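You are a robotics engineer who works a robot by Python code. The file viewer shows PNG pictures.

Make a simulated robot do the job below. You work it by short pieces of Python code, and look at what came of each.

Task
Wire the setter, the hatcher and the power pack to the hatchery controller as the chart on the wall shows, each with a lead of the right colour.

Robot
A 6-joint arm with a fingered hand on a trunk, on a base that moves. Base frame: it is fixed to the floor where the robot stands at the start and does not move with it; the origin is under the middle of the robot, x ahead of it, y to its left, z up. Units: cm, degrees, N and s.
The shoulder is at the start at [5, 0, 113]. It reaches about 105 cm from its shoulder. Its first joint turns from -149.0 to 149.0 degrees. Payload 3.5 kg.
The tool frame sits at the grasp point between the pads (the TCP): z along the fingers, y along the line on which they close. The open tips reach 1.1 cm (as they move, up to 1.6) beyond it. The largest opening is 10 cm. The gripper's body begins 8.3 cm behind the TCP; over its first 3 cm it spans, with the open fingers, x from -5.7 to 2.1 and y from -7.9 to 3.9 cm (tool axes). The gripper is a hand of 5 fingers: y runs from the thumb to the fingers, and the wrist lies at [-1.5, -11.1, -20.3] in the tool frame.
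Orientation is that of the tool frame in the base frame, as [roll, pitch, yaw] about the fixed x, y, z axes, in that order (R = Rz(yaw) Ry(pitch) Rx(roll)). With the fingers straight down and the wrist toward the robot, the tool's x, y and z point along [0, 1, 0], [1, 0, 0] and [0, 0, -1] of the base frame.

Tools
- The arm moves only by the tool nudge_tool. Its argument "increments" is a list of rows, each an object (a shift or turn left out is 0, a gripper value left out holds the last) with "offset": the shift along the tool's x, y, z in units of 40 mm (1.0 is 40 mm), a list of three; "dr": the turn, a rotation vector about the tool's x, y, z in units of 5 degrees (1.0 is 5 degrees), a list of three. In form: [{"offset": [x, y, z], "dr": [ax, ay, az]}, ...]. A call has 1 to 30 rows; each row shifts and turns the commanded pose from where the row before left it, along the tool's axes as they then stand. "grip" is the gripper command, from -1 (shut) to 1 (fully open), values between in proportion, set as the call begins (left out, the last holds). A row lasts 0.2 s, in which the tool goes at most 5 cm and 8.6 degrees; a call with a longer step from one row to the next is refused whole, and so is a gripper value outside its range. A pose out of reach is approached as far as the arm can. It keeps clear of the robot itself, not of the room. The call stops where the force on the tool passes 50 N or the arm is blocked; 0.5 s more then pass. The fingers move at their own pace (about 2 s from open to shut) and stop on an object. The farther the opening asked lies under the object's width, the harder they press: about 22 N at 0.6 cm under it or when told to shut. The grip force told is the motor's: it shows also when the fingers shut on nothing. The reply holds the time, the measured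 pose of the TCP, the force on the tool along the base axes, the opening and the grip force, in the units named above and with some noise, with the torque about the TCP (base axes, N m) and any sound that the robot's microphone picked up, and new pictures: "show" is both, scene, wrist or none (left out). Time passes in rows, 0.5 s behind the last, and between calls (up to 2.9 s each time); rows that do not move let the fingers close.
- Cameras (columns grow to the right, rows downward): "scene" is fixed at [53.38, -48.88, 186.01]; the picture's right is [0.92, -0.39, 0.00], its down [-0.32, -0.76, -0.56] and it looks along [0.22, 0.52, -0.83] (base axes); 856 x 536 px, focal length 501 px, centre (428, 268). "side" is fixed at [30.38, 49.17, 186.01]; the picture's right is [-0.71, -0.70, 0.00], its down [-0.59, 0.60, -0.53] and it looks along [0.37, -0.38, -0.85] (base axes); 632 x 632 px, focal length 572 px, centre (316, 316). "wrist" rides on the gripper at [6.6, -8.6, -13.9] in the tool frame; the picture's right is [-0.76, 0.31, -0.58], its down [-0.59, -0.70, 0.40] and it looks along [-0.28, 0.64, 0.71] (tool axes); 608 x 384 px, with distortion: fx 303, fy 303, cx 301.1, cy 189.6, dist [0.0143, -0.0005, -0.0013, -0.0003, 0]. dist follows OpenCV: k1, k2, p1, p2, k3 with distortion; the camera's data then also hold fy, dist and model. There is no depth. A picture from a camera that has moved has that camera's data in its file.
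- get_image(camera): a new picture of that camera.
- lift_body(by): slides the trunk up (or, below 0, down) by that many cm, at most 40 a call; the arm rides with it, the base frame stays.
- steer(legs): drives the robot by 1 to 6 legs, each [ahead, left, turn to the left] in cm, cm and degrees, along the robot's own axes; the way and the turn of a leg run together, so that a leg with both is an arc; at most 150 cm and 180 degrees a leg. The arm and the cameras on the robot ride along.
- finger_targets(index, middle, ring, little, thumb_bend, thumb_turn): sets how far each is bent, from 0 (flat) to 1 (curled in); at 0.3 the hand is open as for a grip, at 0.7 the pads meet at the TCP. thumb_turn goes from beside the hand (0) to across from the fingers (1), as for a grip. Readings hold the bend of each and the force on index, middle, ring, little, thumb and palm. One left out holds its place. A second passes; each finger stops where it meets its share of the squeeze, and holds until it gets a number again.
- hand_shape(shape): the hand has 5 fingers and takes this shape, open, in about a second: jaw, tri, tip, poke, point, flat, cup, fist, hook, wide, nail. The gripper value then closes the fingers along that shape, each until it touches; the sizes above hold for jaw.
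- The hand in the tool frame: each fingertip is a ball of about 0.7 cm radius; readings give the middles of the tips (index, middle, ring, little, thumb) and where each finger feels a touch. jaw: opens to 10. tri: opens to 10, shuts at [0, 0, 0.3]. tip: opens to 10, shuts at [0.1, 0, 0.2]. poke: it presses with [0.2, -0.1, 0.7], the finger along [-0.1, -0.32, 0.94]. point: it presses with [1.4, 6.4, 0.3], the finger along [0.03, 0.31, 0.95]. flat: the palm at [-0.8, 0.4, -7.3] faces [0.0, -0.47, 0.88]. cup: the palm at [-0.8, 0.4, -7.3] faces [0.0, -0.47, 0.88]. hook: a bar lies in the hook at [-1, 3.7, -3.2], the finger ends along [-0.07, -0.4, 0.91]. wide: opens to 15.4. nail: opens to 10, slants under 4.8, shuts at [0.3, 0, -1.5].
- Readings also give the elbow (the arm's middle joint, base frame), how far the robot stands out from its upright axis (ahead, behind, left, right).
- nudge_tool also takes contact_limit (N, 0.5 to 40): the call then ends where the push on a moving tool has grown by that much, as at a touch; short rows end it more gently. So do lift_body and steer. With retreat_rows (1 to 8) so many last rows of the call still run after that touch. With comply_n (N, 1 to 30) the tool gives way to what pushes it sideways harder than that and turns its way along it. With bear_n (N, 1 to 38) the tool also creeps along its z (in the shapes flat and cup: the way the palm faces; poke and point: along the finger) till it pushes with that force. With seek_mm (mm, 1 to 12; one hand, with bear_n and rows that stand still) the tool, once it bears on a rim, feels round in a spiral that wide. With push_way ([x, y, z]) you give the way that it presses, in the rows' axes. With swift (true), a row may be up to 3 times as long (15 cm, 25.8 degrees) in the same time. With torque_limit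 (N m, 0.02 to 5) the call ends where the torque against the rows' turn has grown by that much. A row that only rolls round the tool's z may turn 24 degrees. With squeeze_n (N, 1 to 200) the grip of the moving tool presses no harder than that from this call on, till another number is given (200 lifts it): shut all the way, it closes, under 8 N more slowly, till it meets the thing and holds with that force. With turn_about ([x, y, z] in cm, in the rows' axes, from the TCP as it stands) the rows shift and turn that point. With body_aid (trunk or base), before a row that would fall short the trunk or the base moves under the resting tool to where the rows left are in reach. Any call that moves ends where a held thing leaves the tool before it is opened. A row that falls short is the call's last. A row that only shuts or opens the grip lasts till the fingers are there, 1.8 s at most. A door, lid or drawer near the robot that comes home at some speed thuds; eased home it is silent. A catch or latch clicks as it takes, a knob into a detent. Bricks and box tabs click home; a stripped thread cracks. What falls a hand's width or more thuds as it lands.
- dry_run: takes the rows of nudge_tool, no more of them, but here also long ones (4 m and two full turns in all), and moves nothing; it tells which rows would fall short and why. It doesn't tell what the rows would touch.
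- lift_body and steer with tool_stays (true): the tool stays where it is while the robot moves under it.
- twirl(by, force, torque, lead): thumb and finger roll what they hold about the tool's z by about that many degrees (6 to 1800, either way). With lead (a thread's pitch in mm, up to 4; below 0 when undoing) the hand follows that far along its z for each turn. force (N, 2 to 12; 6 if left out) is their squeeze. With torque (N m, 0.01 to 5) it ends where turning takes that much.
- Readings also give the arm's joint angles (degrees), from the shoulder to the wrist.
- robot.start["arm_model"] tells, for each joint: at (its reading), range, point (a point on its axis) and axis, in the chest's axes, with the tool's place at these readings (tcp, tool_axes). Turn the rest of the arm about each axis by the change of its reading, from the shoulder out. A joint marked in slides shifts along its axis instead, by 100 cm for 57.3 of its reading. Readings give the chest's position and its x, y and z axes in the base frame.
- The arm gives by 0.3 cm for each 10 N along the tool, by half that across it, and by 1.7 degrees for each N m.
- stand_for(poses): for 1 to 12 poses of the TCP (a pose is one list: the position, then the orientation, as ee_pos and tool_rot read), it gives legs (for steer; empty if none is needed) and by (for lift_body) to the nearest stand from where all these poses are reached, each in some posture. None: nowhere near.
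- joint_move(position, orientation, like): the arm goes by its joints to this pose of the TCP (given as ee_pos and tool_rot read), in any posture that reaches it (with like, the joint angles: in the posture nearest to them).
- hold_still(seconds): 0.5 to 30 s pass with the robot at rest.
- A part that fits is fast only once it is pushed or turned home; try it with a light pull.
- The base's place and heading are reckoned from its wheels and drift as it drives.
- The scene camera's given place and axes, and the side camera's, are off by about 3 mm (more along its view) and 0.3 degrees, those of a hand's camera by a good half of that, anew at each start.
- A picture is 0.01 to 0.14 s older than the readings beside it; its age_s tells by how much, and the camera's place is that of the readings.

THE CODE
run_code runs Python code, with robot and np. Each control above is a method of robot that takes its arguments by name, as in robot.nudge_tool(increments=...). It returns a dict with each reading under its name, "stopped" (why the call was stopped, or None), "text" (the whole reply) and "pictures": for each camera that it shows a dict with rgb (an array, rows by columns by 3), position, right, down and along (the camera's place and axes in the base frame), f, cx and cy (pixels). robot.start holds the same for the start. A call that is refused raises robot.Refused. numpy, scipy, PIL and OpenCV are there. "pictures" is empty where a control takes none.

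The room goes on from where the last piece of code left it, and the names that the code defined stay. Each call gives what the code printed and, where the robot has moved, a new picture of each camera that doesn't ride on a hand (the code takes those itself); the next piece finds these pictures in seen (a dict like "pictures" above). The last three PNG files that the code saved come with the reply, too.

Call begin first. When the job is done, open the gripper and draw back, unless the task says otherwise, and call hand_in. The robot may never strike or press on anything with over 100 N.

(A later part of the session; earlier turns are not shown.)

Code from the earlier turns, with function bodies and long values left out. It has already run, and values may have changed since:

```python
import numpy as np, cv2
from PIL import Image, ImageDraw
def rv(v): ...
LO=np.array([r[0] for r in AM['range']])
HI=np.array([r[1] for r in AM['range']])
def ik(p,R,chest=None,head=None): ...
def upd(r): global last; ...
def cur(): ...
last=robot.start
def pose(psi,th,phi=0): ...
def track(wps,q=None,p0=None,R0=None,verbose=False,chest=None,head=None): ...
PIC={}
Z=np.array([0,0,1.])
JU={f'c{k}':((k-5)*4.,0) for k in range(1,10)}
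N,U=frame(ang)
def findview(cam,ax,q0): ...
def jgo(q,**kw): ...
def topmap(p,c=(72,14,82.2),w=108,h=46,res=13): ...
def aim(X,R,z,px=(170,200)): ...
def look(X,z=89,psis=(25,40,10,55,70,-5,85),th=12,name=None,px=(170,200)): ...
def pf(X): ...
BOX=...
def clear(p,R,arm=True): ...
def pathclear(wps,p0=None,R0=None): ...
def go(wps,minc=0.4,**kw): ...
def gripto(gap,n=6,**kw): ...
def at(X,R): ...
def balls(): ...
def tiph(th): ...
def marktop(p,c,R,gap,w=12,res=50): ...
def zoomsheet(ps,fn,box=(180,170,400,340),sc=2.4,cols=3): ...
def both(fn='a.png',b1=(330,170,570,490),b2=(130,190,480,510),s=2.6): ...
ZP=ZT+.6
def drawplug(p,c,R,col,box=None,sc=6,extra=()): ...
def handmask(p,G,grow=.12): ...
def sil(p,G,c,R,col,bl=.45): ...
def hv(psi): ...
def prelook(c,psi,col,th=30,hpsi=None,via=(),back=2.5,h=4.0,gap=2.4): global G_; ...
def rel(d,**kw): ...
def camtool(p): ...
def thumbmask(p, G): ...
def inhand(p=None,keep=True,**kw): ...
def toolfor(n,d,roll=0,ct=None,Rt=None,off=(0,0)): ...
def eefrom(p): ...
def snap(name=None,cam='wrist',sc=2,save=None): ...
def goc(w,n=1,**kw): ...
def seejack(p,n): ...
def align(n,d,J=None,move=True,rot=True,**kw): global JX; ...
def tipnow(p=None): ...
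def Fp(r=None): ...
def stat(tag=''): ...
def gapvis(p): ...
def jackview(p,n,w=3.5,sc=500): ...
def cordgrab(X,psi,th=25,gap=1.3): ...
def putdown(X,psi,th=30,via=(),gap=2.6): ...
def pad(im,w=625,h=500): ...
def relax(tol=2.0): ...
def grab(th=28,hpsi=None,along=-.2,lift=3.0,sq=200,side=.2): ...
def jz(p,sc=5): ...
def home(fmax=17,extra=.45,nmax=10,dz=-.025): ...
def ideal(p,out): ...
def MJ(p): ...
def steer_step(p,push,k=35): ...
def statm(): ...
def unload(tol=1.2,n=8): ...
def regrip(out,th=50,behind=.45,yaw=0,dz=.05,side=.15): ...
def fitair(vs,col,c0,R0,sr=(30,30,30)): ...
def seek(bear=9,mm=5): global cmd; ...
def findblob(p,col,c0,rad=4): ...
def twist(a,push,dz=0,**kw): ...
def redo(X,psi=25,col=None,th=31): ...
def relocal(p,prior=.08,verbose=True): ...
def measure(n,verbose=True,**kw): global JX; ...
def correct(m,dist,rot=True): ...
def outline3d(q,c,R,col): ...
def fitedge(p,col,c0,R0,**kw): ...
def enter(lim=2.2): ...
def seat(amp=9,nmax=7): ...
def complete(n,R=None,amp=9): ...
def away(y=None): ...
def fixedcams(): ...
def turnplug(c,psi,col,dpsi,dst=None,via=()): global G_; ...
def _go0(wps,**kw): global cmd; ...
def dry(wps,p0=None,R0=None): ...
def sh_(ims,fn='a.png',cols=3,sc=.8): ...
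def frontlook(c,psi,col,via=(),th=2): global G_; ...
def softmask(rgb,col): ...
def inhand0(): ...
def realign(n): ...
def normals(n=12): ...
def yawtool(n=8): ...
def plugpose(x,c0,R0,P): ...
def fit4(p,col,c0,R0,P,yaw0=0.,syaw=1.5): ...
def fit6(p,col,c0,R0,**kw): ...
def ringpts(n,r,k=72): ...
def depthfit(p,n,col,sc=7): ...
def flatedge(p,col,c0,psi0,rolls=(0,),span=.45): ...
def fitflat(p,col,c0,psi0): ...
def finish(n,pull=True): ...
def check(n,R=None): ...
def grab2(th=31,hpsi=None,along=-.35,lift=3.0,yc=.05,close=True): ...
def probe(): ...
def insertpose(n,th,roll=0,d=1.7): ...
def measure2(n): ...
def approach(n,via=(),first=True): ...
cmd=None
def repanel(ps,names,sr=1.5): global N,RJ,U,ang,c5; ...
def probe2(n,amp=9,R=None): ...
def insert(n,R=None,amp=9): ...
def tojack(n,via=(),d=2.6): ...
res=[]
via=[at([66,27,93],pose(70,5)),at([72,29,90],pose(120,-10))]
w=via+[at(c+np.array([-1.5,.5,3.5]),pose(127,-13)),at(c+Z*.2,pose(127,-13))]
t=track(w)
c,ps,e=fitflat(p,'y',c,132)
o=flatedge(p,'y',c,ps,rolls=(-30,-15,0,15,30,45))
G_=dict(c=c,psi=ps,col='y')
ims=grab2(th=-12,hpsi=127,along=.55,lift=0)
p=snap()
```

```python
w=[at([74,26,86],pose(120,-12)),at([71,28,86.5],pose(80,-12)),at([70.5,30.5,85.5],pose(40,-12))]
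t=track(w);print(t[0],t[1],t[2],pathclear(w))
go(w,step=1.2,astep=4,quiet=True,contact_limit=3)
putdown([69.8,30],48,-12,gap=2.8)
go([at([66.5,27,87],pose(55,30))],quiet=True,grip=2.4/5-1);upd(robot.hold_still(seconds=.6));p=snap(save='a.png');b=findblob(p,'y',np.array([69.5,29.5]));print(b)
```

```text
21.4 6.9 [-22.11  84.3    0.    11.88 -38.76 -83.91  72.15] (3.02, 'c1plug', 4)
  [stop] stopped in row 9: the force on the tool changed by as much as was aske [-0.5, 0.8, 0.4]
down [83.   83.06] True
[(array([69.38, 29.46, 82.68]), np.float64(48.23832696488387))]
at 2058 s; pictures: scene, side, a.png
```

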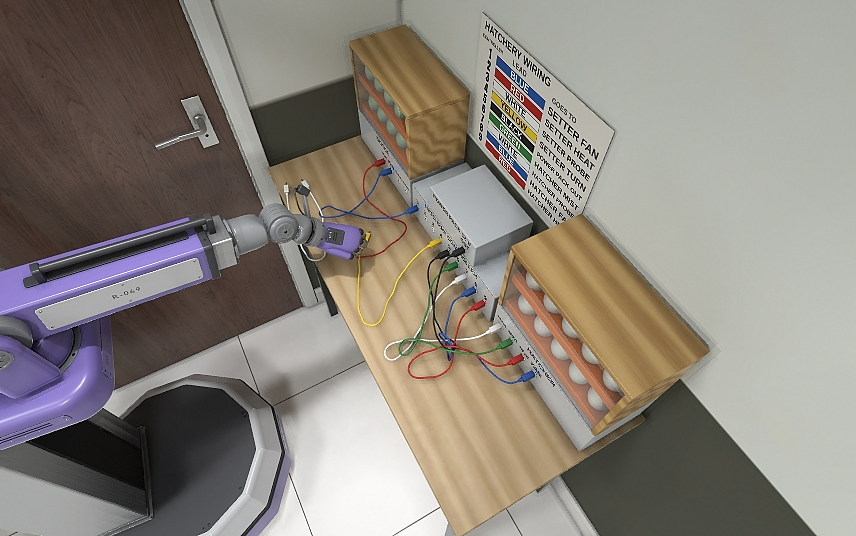

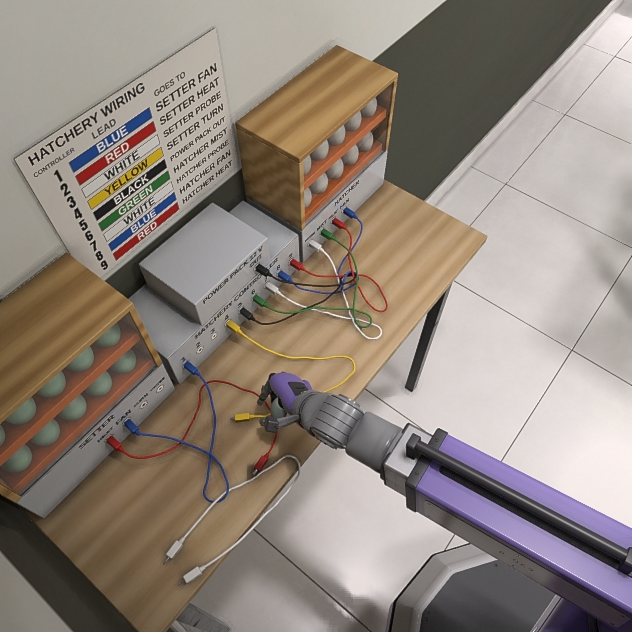

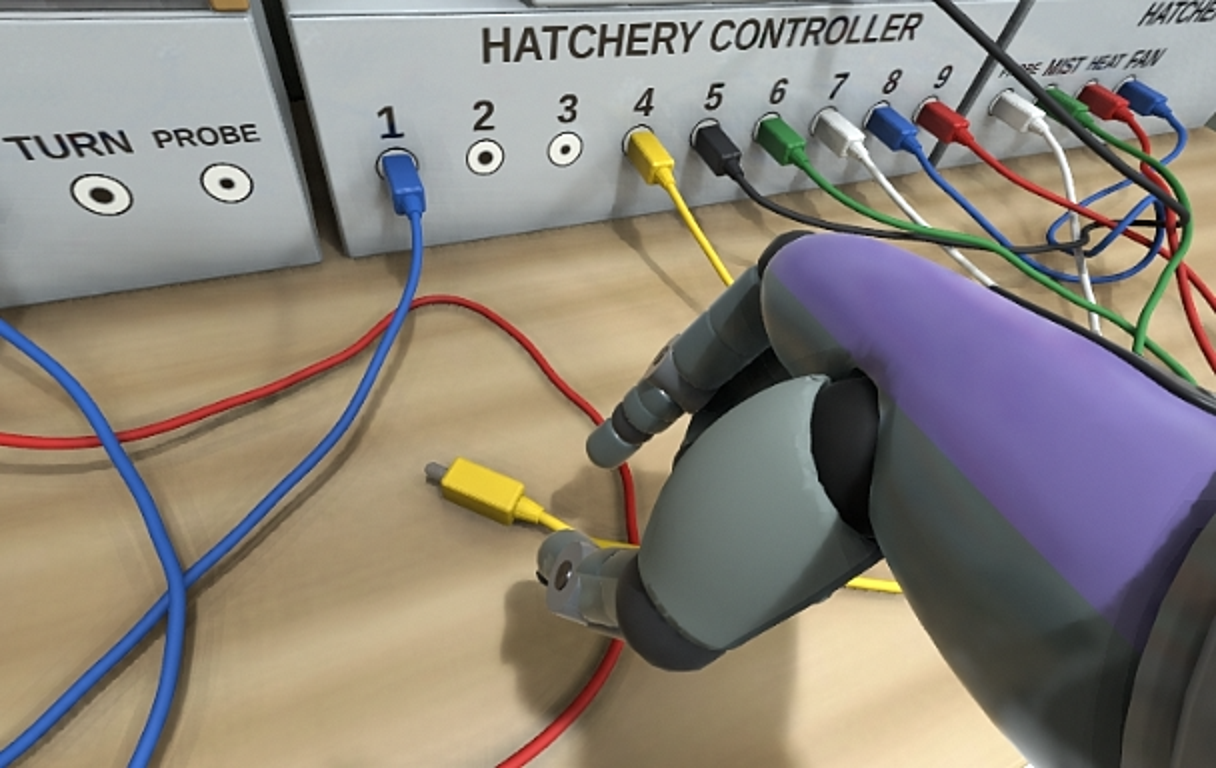

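```python
c,ps,e=fitflat(p,'y',b[0][0],b[0][1]);print(c,ps,e);G_=dict(c=c,psi=ps,col='y')
i0=grab2(th=35,lift=3)
G_['roll']=2
w=[at([72,34,90],pose(35,35)),at([75,40,90],pose(10,35)),toolfor('sTURN',2.6,roll=2,ct=G_['ct'],Rt=pose(0,35).T,off=(0,2))]
t=track(w);print(t[0],t[1],t[2],pathclear(w))
ims=approach('sTURN',via=w)
upd(robot.hold_still(seconds=.5));print(last['tool_rot'],last['mean force'],last['finger forces'],clear(*cur()),last['joint angles']);sh_(i0+ims+[PIC['al']],cols=3,sc=.7)
```

```text
[69.55 29.65 82.68] 49.991931898584255 0.009463327907995516
centring 0.04642023060614257 -0.05759419269373004 psi 51.8 -6.8
down [82.88 82.98] [0.0, 0.0, 0.0, 0.0, 3.8, 0.1] [-0.57, -0.58, 3.92] [None, None, None, None, [-0.45, -2.07, 1.13]]
t 2069.2 pos [69.15, 29.25, 83.11] rot [179.8, -34.8, 50.3] F [0.1, -0.3, 1.1] gap 1.79 gf 9.6 ff [8.5, 0.1, 0.0, 0.0, 9.8, 0.0] q [-12.9, 74.7, 0.0, 3.1, -25.0, -28.9, 81.5]   
in hand [ 0.3  -0.14  0.65] yaw -5.9 err 0.023
lifted 1.92 9.7 [0.16, 1.25, 0.33] [0.18, -1.05, 0.18]
9.5 8.6 [-29.58  83.86   0.    13.35 -47.56 -74.89 135.5 ] (3.3, 'fanplug', 10)
in hand [ 0.3  -0.14  0.65] yaw -5.9 err 0.023
  go in 2.64 right -0.27 up -0.08 | yaw -3.4 pitch 4.2 | shift [0.06 0.04 1.33 4.08] err -5.947 score 0.90 ybias -0.18
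  go in 1.56 right 0.11 up -0.09 | yaw -0.1 pitch 0.9 | shift [-0.01  0.14  1.04  4.94] err -6.197 score 0.88 ybias -0.18
  go in 0.62 right 0.04 up 0.00 | yaw 0.7 pitch 1.6 | shift [-0.01  0.14  1.89  6.57] err -6.695 score 0.83 ybias -0.19
  go in 0.63 right 0.04 up -0.00 | yaw 0.7 pitch 1.6 | shift [-0.01  0.14  1.88  6.53] err -6.711 score 0.84 ybias -0.19
[-177.8, -29.9, 8.0] [-0.14, -0.02, -0.25] [8.3, 0.0, 0.1, 0.0, 8.3, 0.0] (0.77, 'fanplug', 10) [-28.1, 83.2, 0.0, 14.7, -44.7, -74.2, 128.9]
at 2084 s; pictures: scene, side, a.png
```

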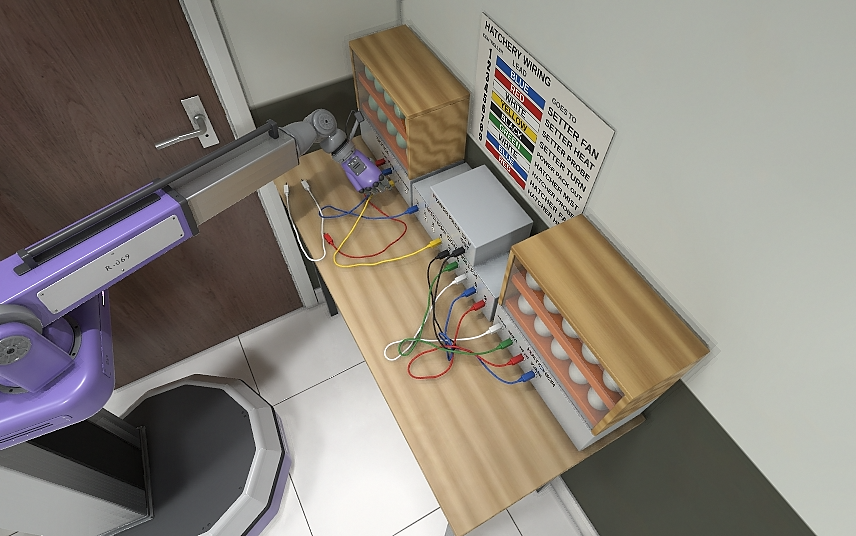

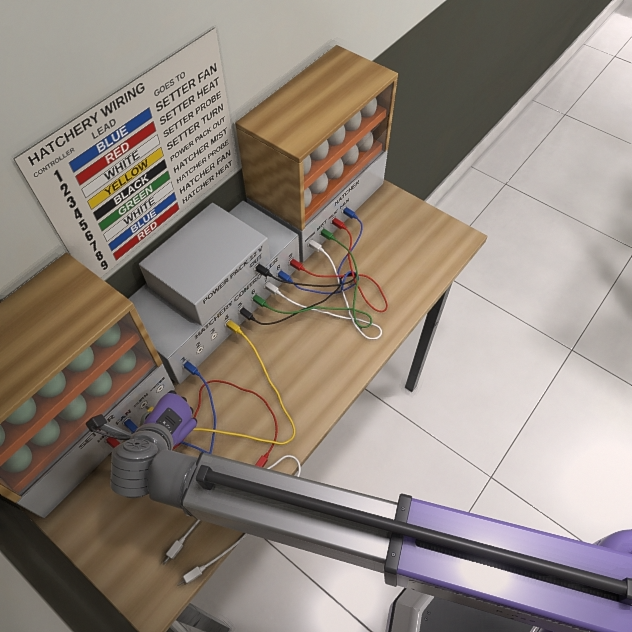

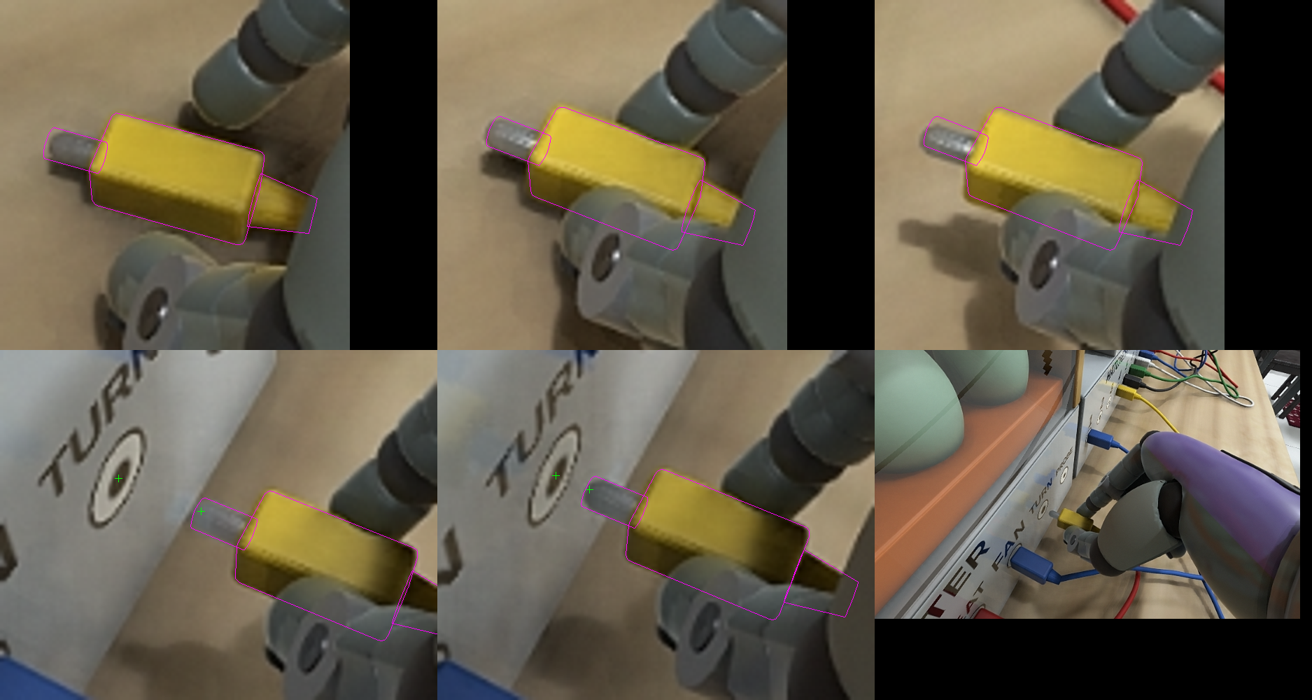

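```python
p0,R0=cur()
for a in(-7,0,7):
    Q=rv(N*a);print(a,clear(JX+Q@(p0+N*1.7-JX),Q@R0))
twist([4],0)
for k_ in('c1plug','c4plug','c5plug','fanplug','heatplug'): BOX.pop(k_)
i0=realign('sTURN')
ims,ok=insert('sTURN',amp=7);print(ok);sh_([i0]+ims,cols=4,sc=.6)
```

```text
-7 (0.02, 'fanplug', 10)
0 (0.37, 'fanplug', 10)
7 (0.74, 'fanplug', 10)
   rings ['sPROBE', 'sTURN'] shift in,right,up [-0.03  0.04 -0.01] res 0.1
  go in 0.64 right 0.09 up -0.02 | yaw 0.5 pitch 1.6 | shift [-0.01  0.14  1.88  6.56] err -6.367 score 0.84 ybias -0.19
   rings ['sPROBE', 'sTURN'] shift in,right,up [-0.05  0.04 -0.01] res 0.2
  go in 0.51 right 0.04 up -0.01 | yaw 0.5 pitch 1.5 | shift [-0.01  0.14  1.89  6.54] err -6.645 score 0.86 ybias -0.19
  [stop] stopped in row 11: the force on the tool changed by as much as was ask [0.2, -0.4, 0.1]
 tip in,right,up [ 0.17 -0.06 -0.  ] F [-1.3   0.8   0.09] ff 8.5 7.9 gap 0.68
 tip in,right,up [ 0.15 -0.11  0.06] F [-3.11  0.44 -0.14] ff 18.5 18.3 gap 0.72
 tip in,right,up [ 0.34 -0.09  0.06] F [-5.06  0.52  0.02] ff 18.7 18.5 gap 0.72
after entry shift (x,y,yaw,pitch) [-0.06 -0.05  0.49  0.83]
 tip in,right,up [ 0.57 -0.09  0.06] F [-9.13  0.92  0.5 ] ff 18.8 18.7 gap 0.71
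 tip in,right,up [ 0.84 -0.12 -0.02] F [-7.21 -0.93  0.89] ff 18.7 20.1 gap 0.71
 tip in,right,up [ 1.05 -0.01  0.14] F [-12.06  -2.48   2.65] ff 18.6 20.8 gap 0.62
unloaded [-0.32 -0.6  -0.23]
pull tip in,right,up [ 0.84 -0.15  0.13] F [3.59 0.06 1.17] ff 18.9 18.8 gap 0.51
again tip in,right,up [ 1.07 -0.04  0.17] F [-5.57  0.04  0.25] ff 18.5 18.3 gap 0.53
again tip in,right,up [ 1.05 -0.08  0.23] F [-9.08 -1.06 -0.14] ff 17.8 19.0 gap 0.53
again tip in,right,up [ 1.08 -0.09  0.23] F [-10.73  -0.3   -0.8 ] ff 19.0 19.2 gap 0.54
unloaded [-0.16  0.64  0.61]
sTURN ring shift [-0.2 -0.1] -54 gap 0.0 roll 12 yaw,pitch [-0.5 -0.4]
True
at 2120 s; pictures: scene, side, a.png
```

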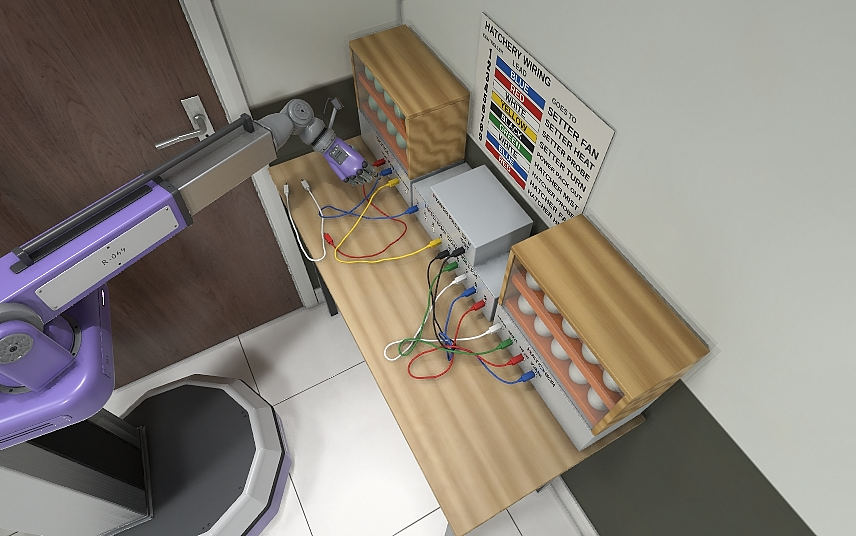

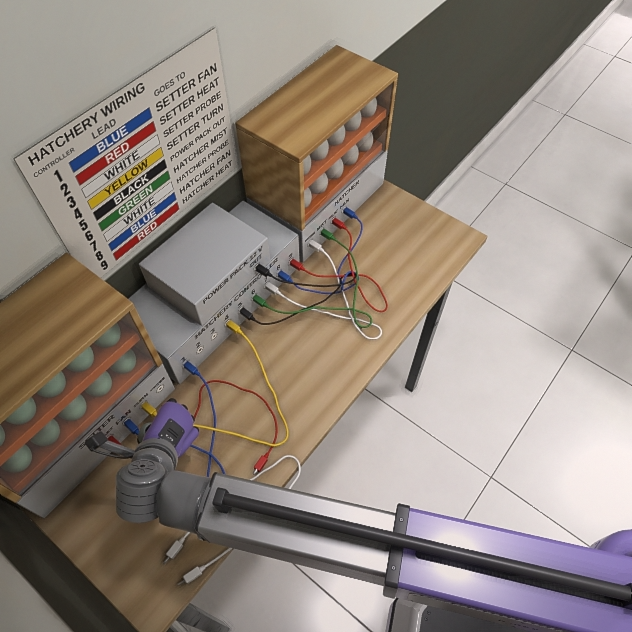

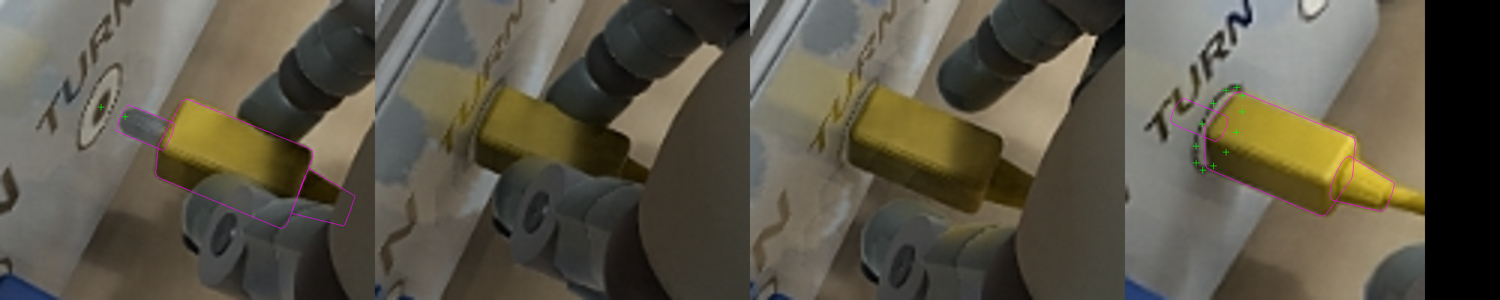

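```python
rel([-2,-2,5],step=1.5)
c=np.array([60.9,32,ZP]);via=[at([67,36,94],pose(50,30)),at([63,32,91],pose(90,30))]
t=track(via+[at(c-hv(100)*3+Z*4,pose(100,32)),at(c+Z*.3,pose(100,32))]);print(t)
im=prelook(c,100,'r',th=32,back=3,via=via);sh_([im,PIC['pre']],cols=2,sc=1)
```

```text
(np.float64(2.9), np.float64(8.7), array([ -3.31,  75.21,   0.  ,   2.13,  43.78, -45.4 , -19.09]))
plug [60.37 33.03 82.68] 101.3 err 0.0055 gap 2.16 [-0.02, 1.84, 0.45] [0.09, -1.89, 0.32]
at 2126 s; pictures: scene, side, a.png
```

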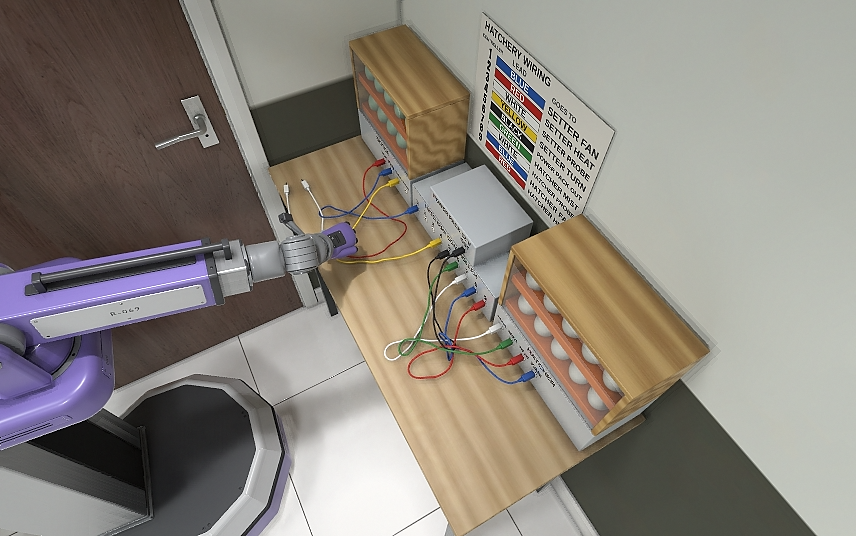

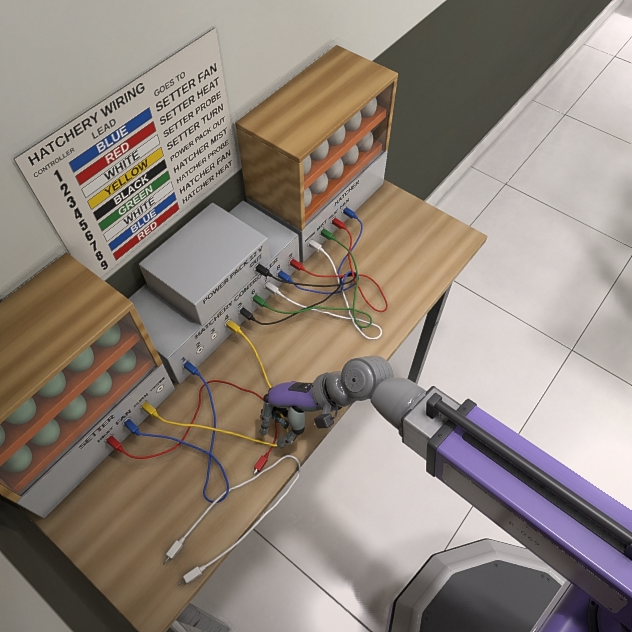

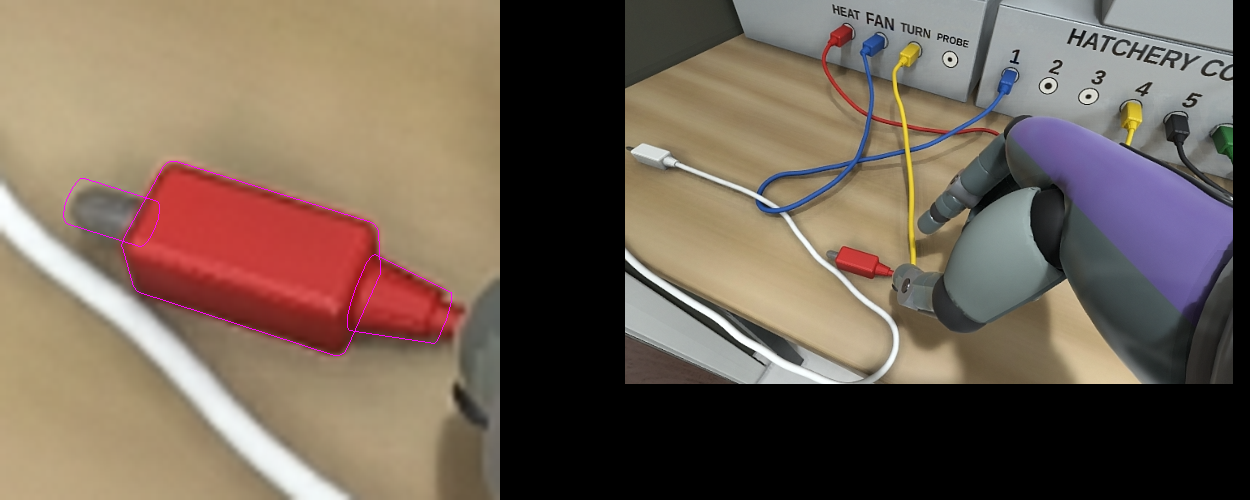

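```python
gripto(1.85,n=5);print(last['finger_gap'],last['fingertips'])
ims=grab2(th=32,along=-.55,yc=-.12,lift=1.5);sh_(ims+[jz(PIC['g1'])],cols=4,sc=.6)
```

```text
1.71 [[-0.02, 1.59, 0.28], [-0.91, -1.04, -3.29], [-2.39, -1.68, -4.09], [-3.26, -1.61, -4.84], [-0.03, -1.66, 0.25]]
centring 0.138865963005124 0.18541993987513125 psi 106.6 -6.7
down [83.24 83.3 ] [0.0, 0.0, 0.1, 0.0, 0.1, 0.0] [0.15, 0.38, 2.39] None
t 2138.5 pos [60.57, 32.6, 83.27] rot [179.7, -32.4, 101.6] F [-0.5, -0.9, -0.1] gap 1.47 gf 22.0 ff [19.0, 0.1, 0.1, 0.0, 19.0, 0.1] q [-3.8, 75.1, 0.0, 2.2, 44.7, -45.9, -20.3]   
in hand [ 0.37 -0.01  0.8 ] yaw -5.7 err 0.0084
lifted 1.47 22.4 [0.05, 1.39, 0.33] [0.08, -0.83, 0.21]
at 2140 s; pictures: scene, side, a.png
```

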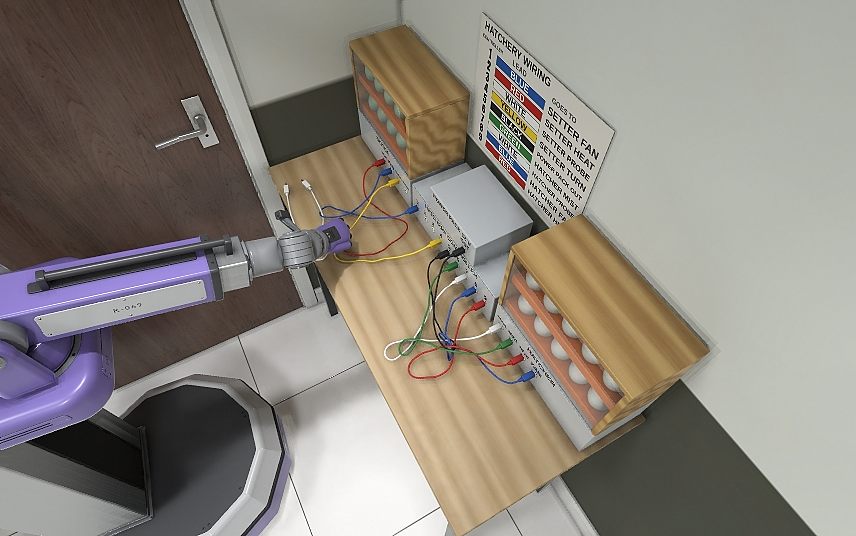

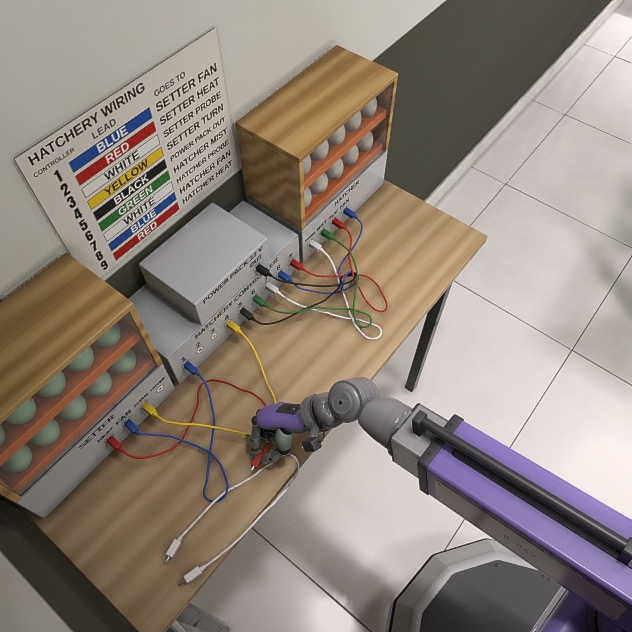

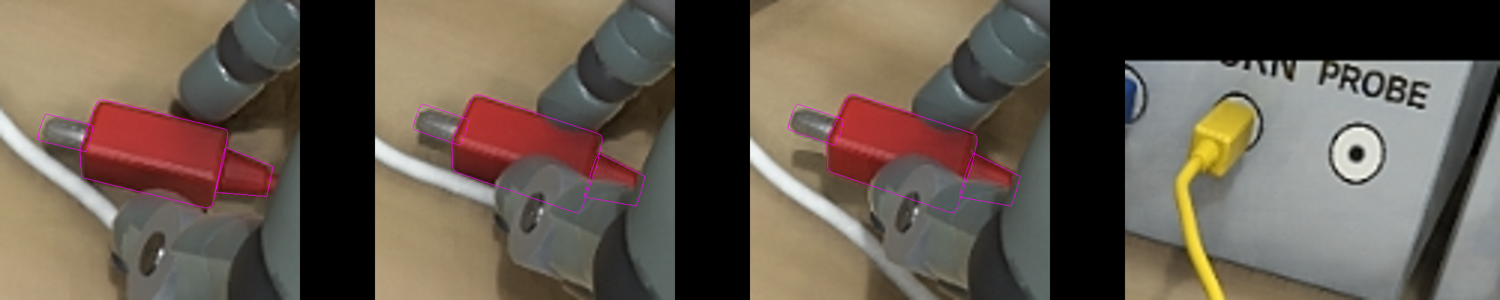

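```python
G_['roll']=4
w=[at([64,33,88],pose(90,32)),at([70,30,91],pose(50,32)),at([76,26.5,90],pose(12,32)),toolfor('c2',2.6,roll=4,ct=G_['ct'],Rt=pose(0,32).T,off=(0,1.5))]
t=track(w);print(t[0],t[1],t[2],pathclear(w))
ims=approach('c2',via=w)
upd(robot.hold_still(seconds=.5));print(last['tool_rot'],last['mean force'],last['finger forces'],clear(*cur()),last['joint angles']);sh_(ims+[PIC['al']],cols=3,sc=.7)
```

```text
5.8 8.2 [-17.15  83.93   0.    11.11 -42.44 -67.44 124.18] (3.84, 'table', 10)
in hand [ 0.37 -0.01  0.8 ] yaw -5.7 err 0.0084
  go in 2.48 right -0.06 up -0.02 | yaw 0.5 pitch 0.3 | shift [ 0.03 -0.01  0.62  0.96] err -7.406 score 0.89 ybias -0.29
  go in 1.58 right 0.07 up -0.03 | yaw -0.3 pitch 0.3 | shift [ 0.03 -0.01  0.28  0.89] err -7.666 score 0.90 ybias -0.29
  go in 0.66 right -0.10 up 0.04 | yaw -0.7 pitch -1.1 | shift [ 0.03 -0.01 -0.06  0.11] err -7.465 score 0.86 ybias -0.29
  go in 0.65 right -0.11 up 0.06 | yaw -0.7 pitch -1.1 | shift [ 0.03 -0.01 -0.1   0.09] err -7.712 score 0.86 ybias -0.29
  go in 0.58 right 0.05 up -0.12 | yaw -0.4 pitch -1.0 | shift [0.03 0.   0.2  0.26] err -8.153 score 0.83 ybias -0.30
  go in 0.59 right 0.05 up -0.10 | yaw -0.3 pitch -1.3 | shift [ 0.03  0.    0.24 -0.03] err -8.100 score 0.83 ybias -0.30
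  go in 0.62 right 0.03 up 0.06 | yaw -0.4 pitch -1.3 | shift [ 0.03  0.    0.2  -0.14] err -7.811 score 0.83 ybias -0.30
  go in 0.63 right 0.03 up 0.07 | yaw -0.4 pitch -1.5 | shift [ 0.02  0.    0.18 -0.38] err -7.664 score 0.83 ybias -0.30
[-175.0, -31.1, 3.1] [-0.02, 0.06, 0.12] [18.7, 0.0, 0.0, 0.0, 18.7, 0.0] (3.23, 'setter', 17) [-16.8, 83.1, 0.0, 12.4, -42.0, -67.1, 124.0]
at 2167 s; pictures: scene, side, a.png
```

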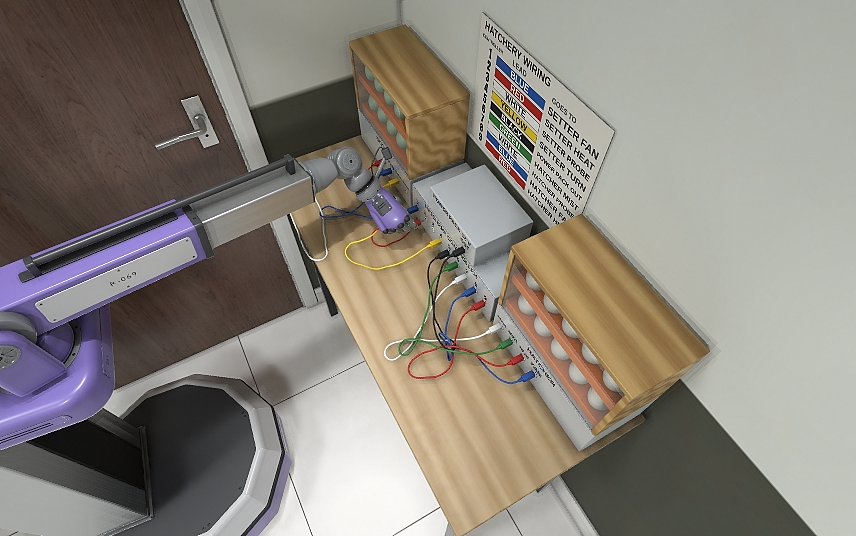

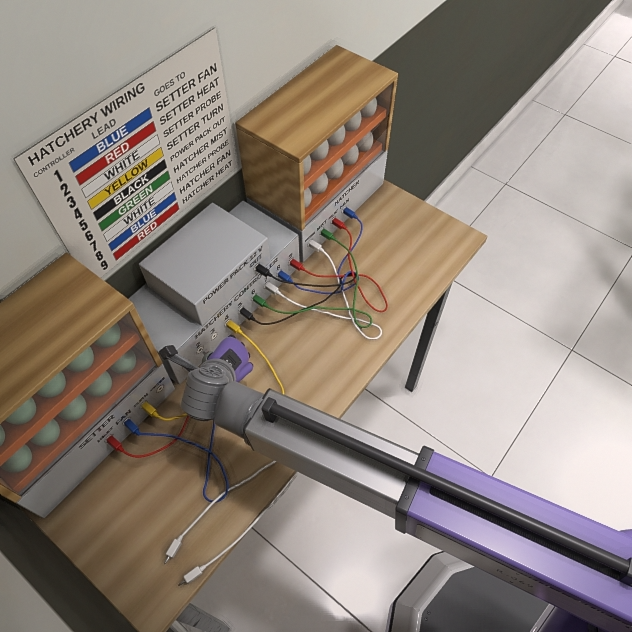

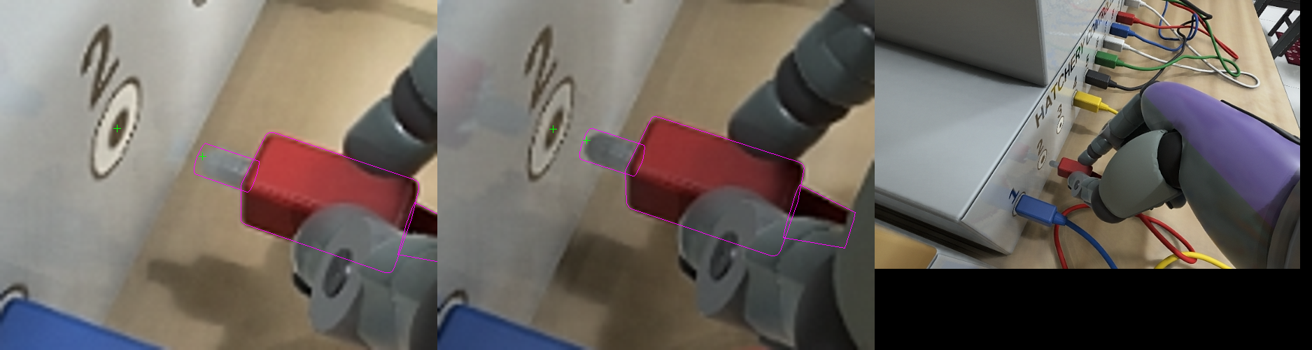

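```python
ims,ok=insert('c2',amp=7);print(ok);sh_(ims,cols=3,sc=.7)
```

```text
[stop] stopped in row 11: the force on the tool changed by as much as was ask [-0.7, -0.1, -0.5]
 tip in,right,up [-0.17 -0.1  -0.31] F [-0.19  0.01 -0.39] ff 18.8 18.9 gap 1.11
 tip in,right,up [ 0.08  0.01 -0.16] F [-4.05  0.01  0.16] ff 18.8 19.0 gap 1.11
 tip in,right,up [ 0.08  0.04 -0.13] F [-6.18  0.    0.27] ff 19.0 19.2 gap 1.11
after entry shift (x,y,yaw,pitch) [-0.09 -0.02  1.73 -5.99]
DOUBT
False
at 2173 s; pictures: scene, side, a.png
```

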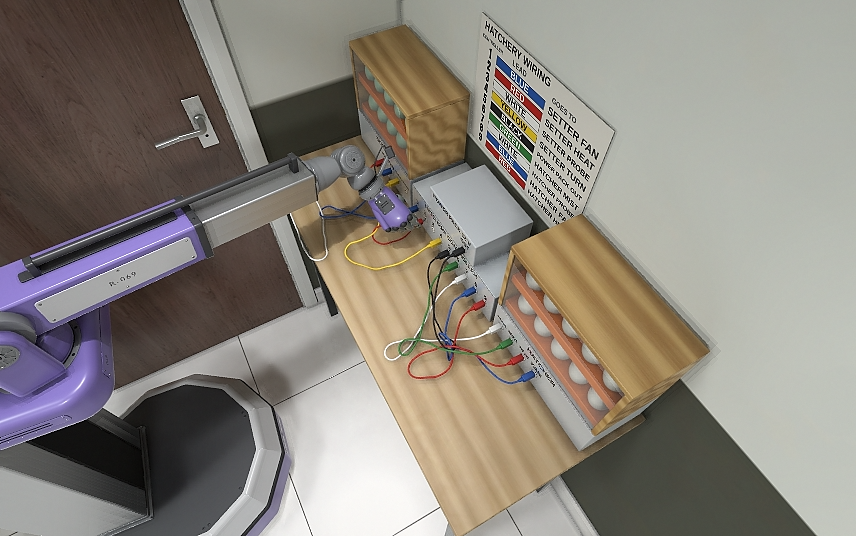

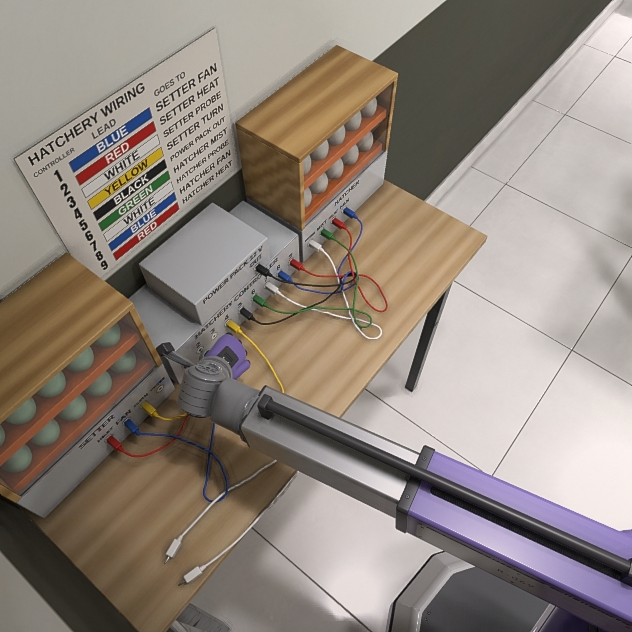

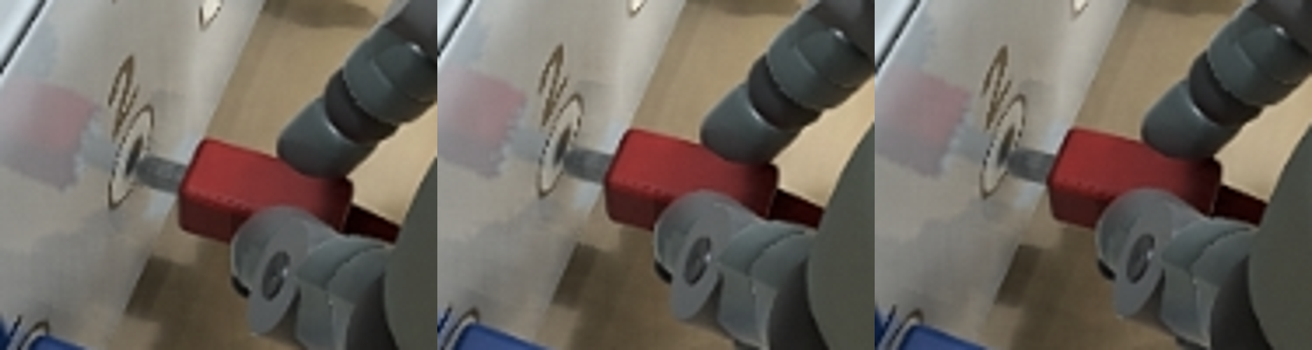

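```python
rel(-N*1.6,step=.3)
ims=approach('c2',first=False)
upd(robot.hold_still(seconds=.5));print(last['tool_rot'],last['mean force'],last['finger forces'],last['ee_pos'],cmd[0],last['chest position']);sh_(ims+[PIC['al']],cols=3,sc=.7)
```

```text
go in 1.15 right -0.11 up -0.02 | yaw -2.5 pitch 1.2 | shift [ 0.06  0.   -1.69  2.53] err -6.726 score 0.88 ybias -0.33
  go in 1.58 right 0.01 up -0.00 | yaw 0.5 pitch -0.5 | shift [ 0.04  0.01 -1.14  1.75] err -7.256 score 0.89 ybias -0.31
  go in 0.84 right 0.39 up 0.24 | yaw 6.1 pitch -5.7 | shift [-0.05  0.02  3.94 -4.39] err -7.060 score 0.87 ybias -0.36
  go in 0.74 right 0.47 up 0.21 | yaw 7.5 pitch -5.5 | shift [ 0.07  0.04  5.35 -4.23] err -7.018 score 0.87 ybias -0.33
  go in 0.38 right -0.28 up -0.04 | yaw -4.3 pitch 3.4 | shift [ 0.16  0.01  0.98 -0.58] err -7.992 score 0.85 ybias -0.30
  go in 0.12 right -0.72 up -0.55 | yaw -11.1 pitch 14.7 | shift [ 0.16 -0.22 -4.77 11.28] err -7.001 score 0.00 ybias -0.10
  go in 0.92 right 0.33 up 0.26 | yaw 6.4 pitch -7.6 | shift [ 0.02 -0.01  3.78 -2.7 ] err -7.037 score 0.86 ybias -0.33
  go in 0.85 right 0.22 up 0.19 | yaw 3.7 pitch -6.2 | shift [ 0.05 -0.01  1.25 -1.15] err -7.599 score 0.86 ybias -0.27
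  go in 0.54 right -0.10 up -0.14 | yaw -2.5 pitch 2.1 | shift [0.06 0.01 0.02 0.54] err -8.243 score 0.85 ybias -0.28
  go in 0.54 right -0.10 up -0.16 | yaw -2.7 pitch 2.5 | shift [ 0.06  0.01 -0.13  0.95] err -8.224 score 0.85 ybias -0.28
[-175.2, -33.9, 1.6] [-0.18, 0.25, 0.14] [18.6, 0.0, 0.0, 0.0, 18.8, 0.0] [81.23, 26.48, 87.04] [81.16 26.38 87.05] [-2.84, 15.17, 112.91]
at 2197 s; pictures: scene, side, a.png
```

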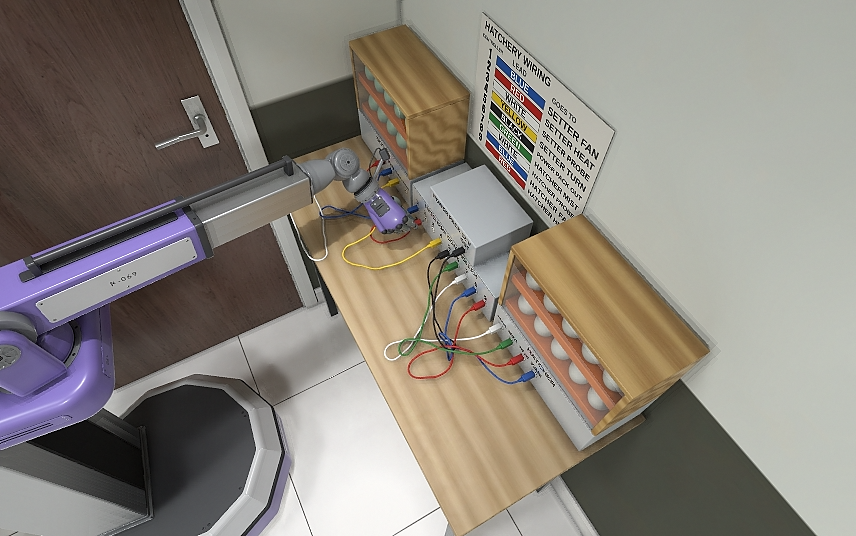

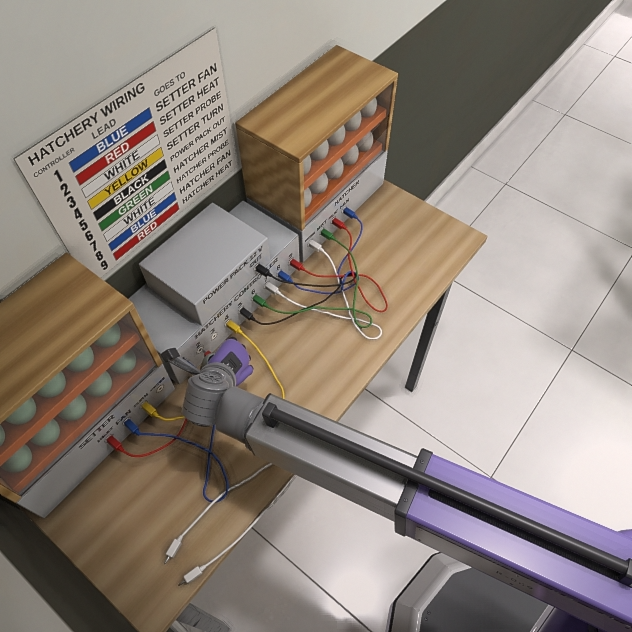

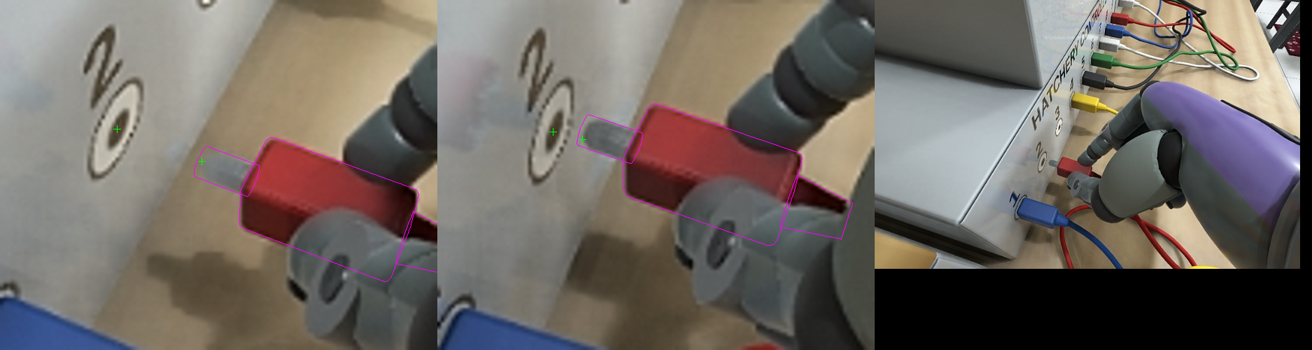

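```python
rel(-N*.6,step=.3);ims=[]
for i in range(6):
    upd(robot.hold_still(seconds=.6));p=snap();c,Rr,x,err=fit6(p,'r',G_['ct'],G_['Rt']);print(x,round(err,2),last['finger forces'][0],last['finger_gap'],last['fingertips'][0],last['fingertips'][4],last['touch'][0],last['touch'][4]);ims.append(drawplug(camtool(p),c,Rr,'r'))
sh_(ims,cols=3,sc=.7);Image.fromarray(p['rgb']).resize((1216,768),Image.LANCZOS).save('b.png')
```

```text
[ 0.06  0.01 -0.35  1.37] -7.54 18.6 0.88 [0.17, 1.28, 0.29] [0.2, -0.86, 0.23] [0.14, 1.0, 0.25] [0.12, -0.29, 0.19]
[ 0.07  0.01 -0.84  1.32] -7.2 18.5 0.89 [0.17, 1.28, 0.29] [0.2, -0.86, 0.23] [0.16, 0.99, 0.31] [0.07, -0.35, 0.28]
[ 0.06 -0.   -0.74  1.54] -7.4 19.2 0.84 [0.17, 1.28, 0.29] [0.2, -0.86, 0.23] [0.21, 1.01, 0.25] [0.26, -0.29, 0.1]
[ 0.06 -0.   -0.72  1.51] -7.45 19.3 0.84 [0.17, 1.28, 0.29] [0.2, -0.86, 0.23] [0.12, 1.07, 0.35] [0.13, -0.38, 0.14]
[ 0.06 -0.   -0.71  1.58] -7.02 19.3 0.84 [0.17, 1.28, 0.29] [0.2, -0.86, 0.23] [0.07, 0.99, 0.3] [0.2, -0.34, 0.21]
[ 0.06 -0.   -0.71  1.54] -7.15 19.4 0.84 [0.17, 1.28, 0.29] [0.2, -0.86, 0.23] [0.13, 1.04, 0.24] [0.21, -0.33, 0.21]
at 2203 s; pictures: scene, side, a.png, b.png
```

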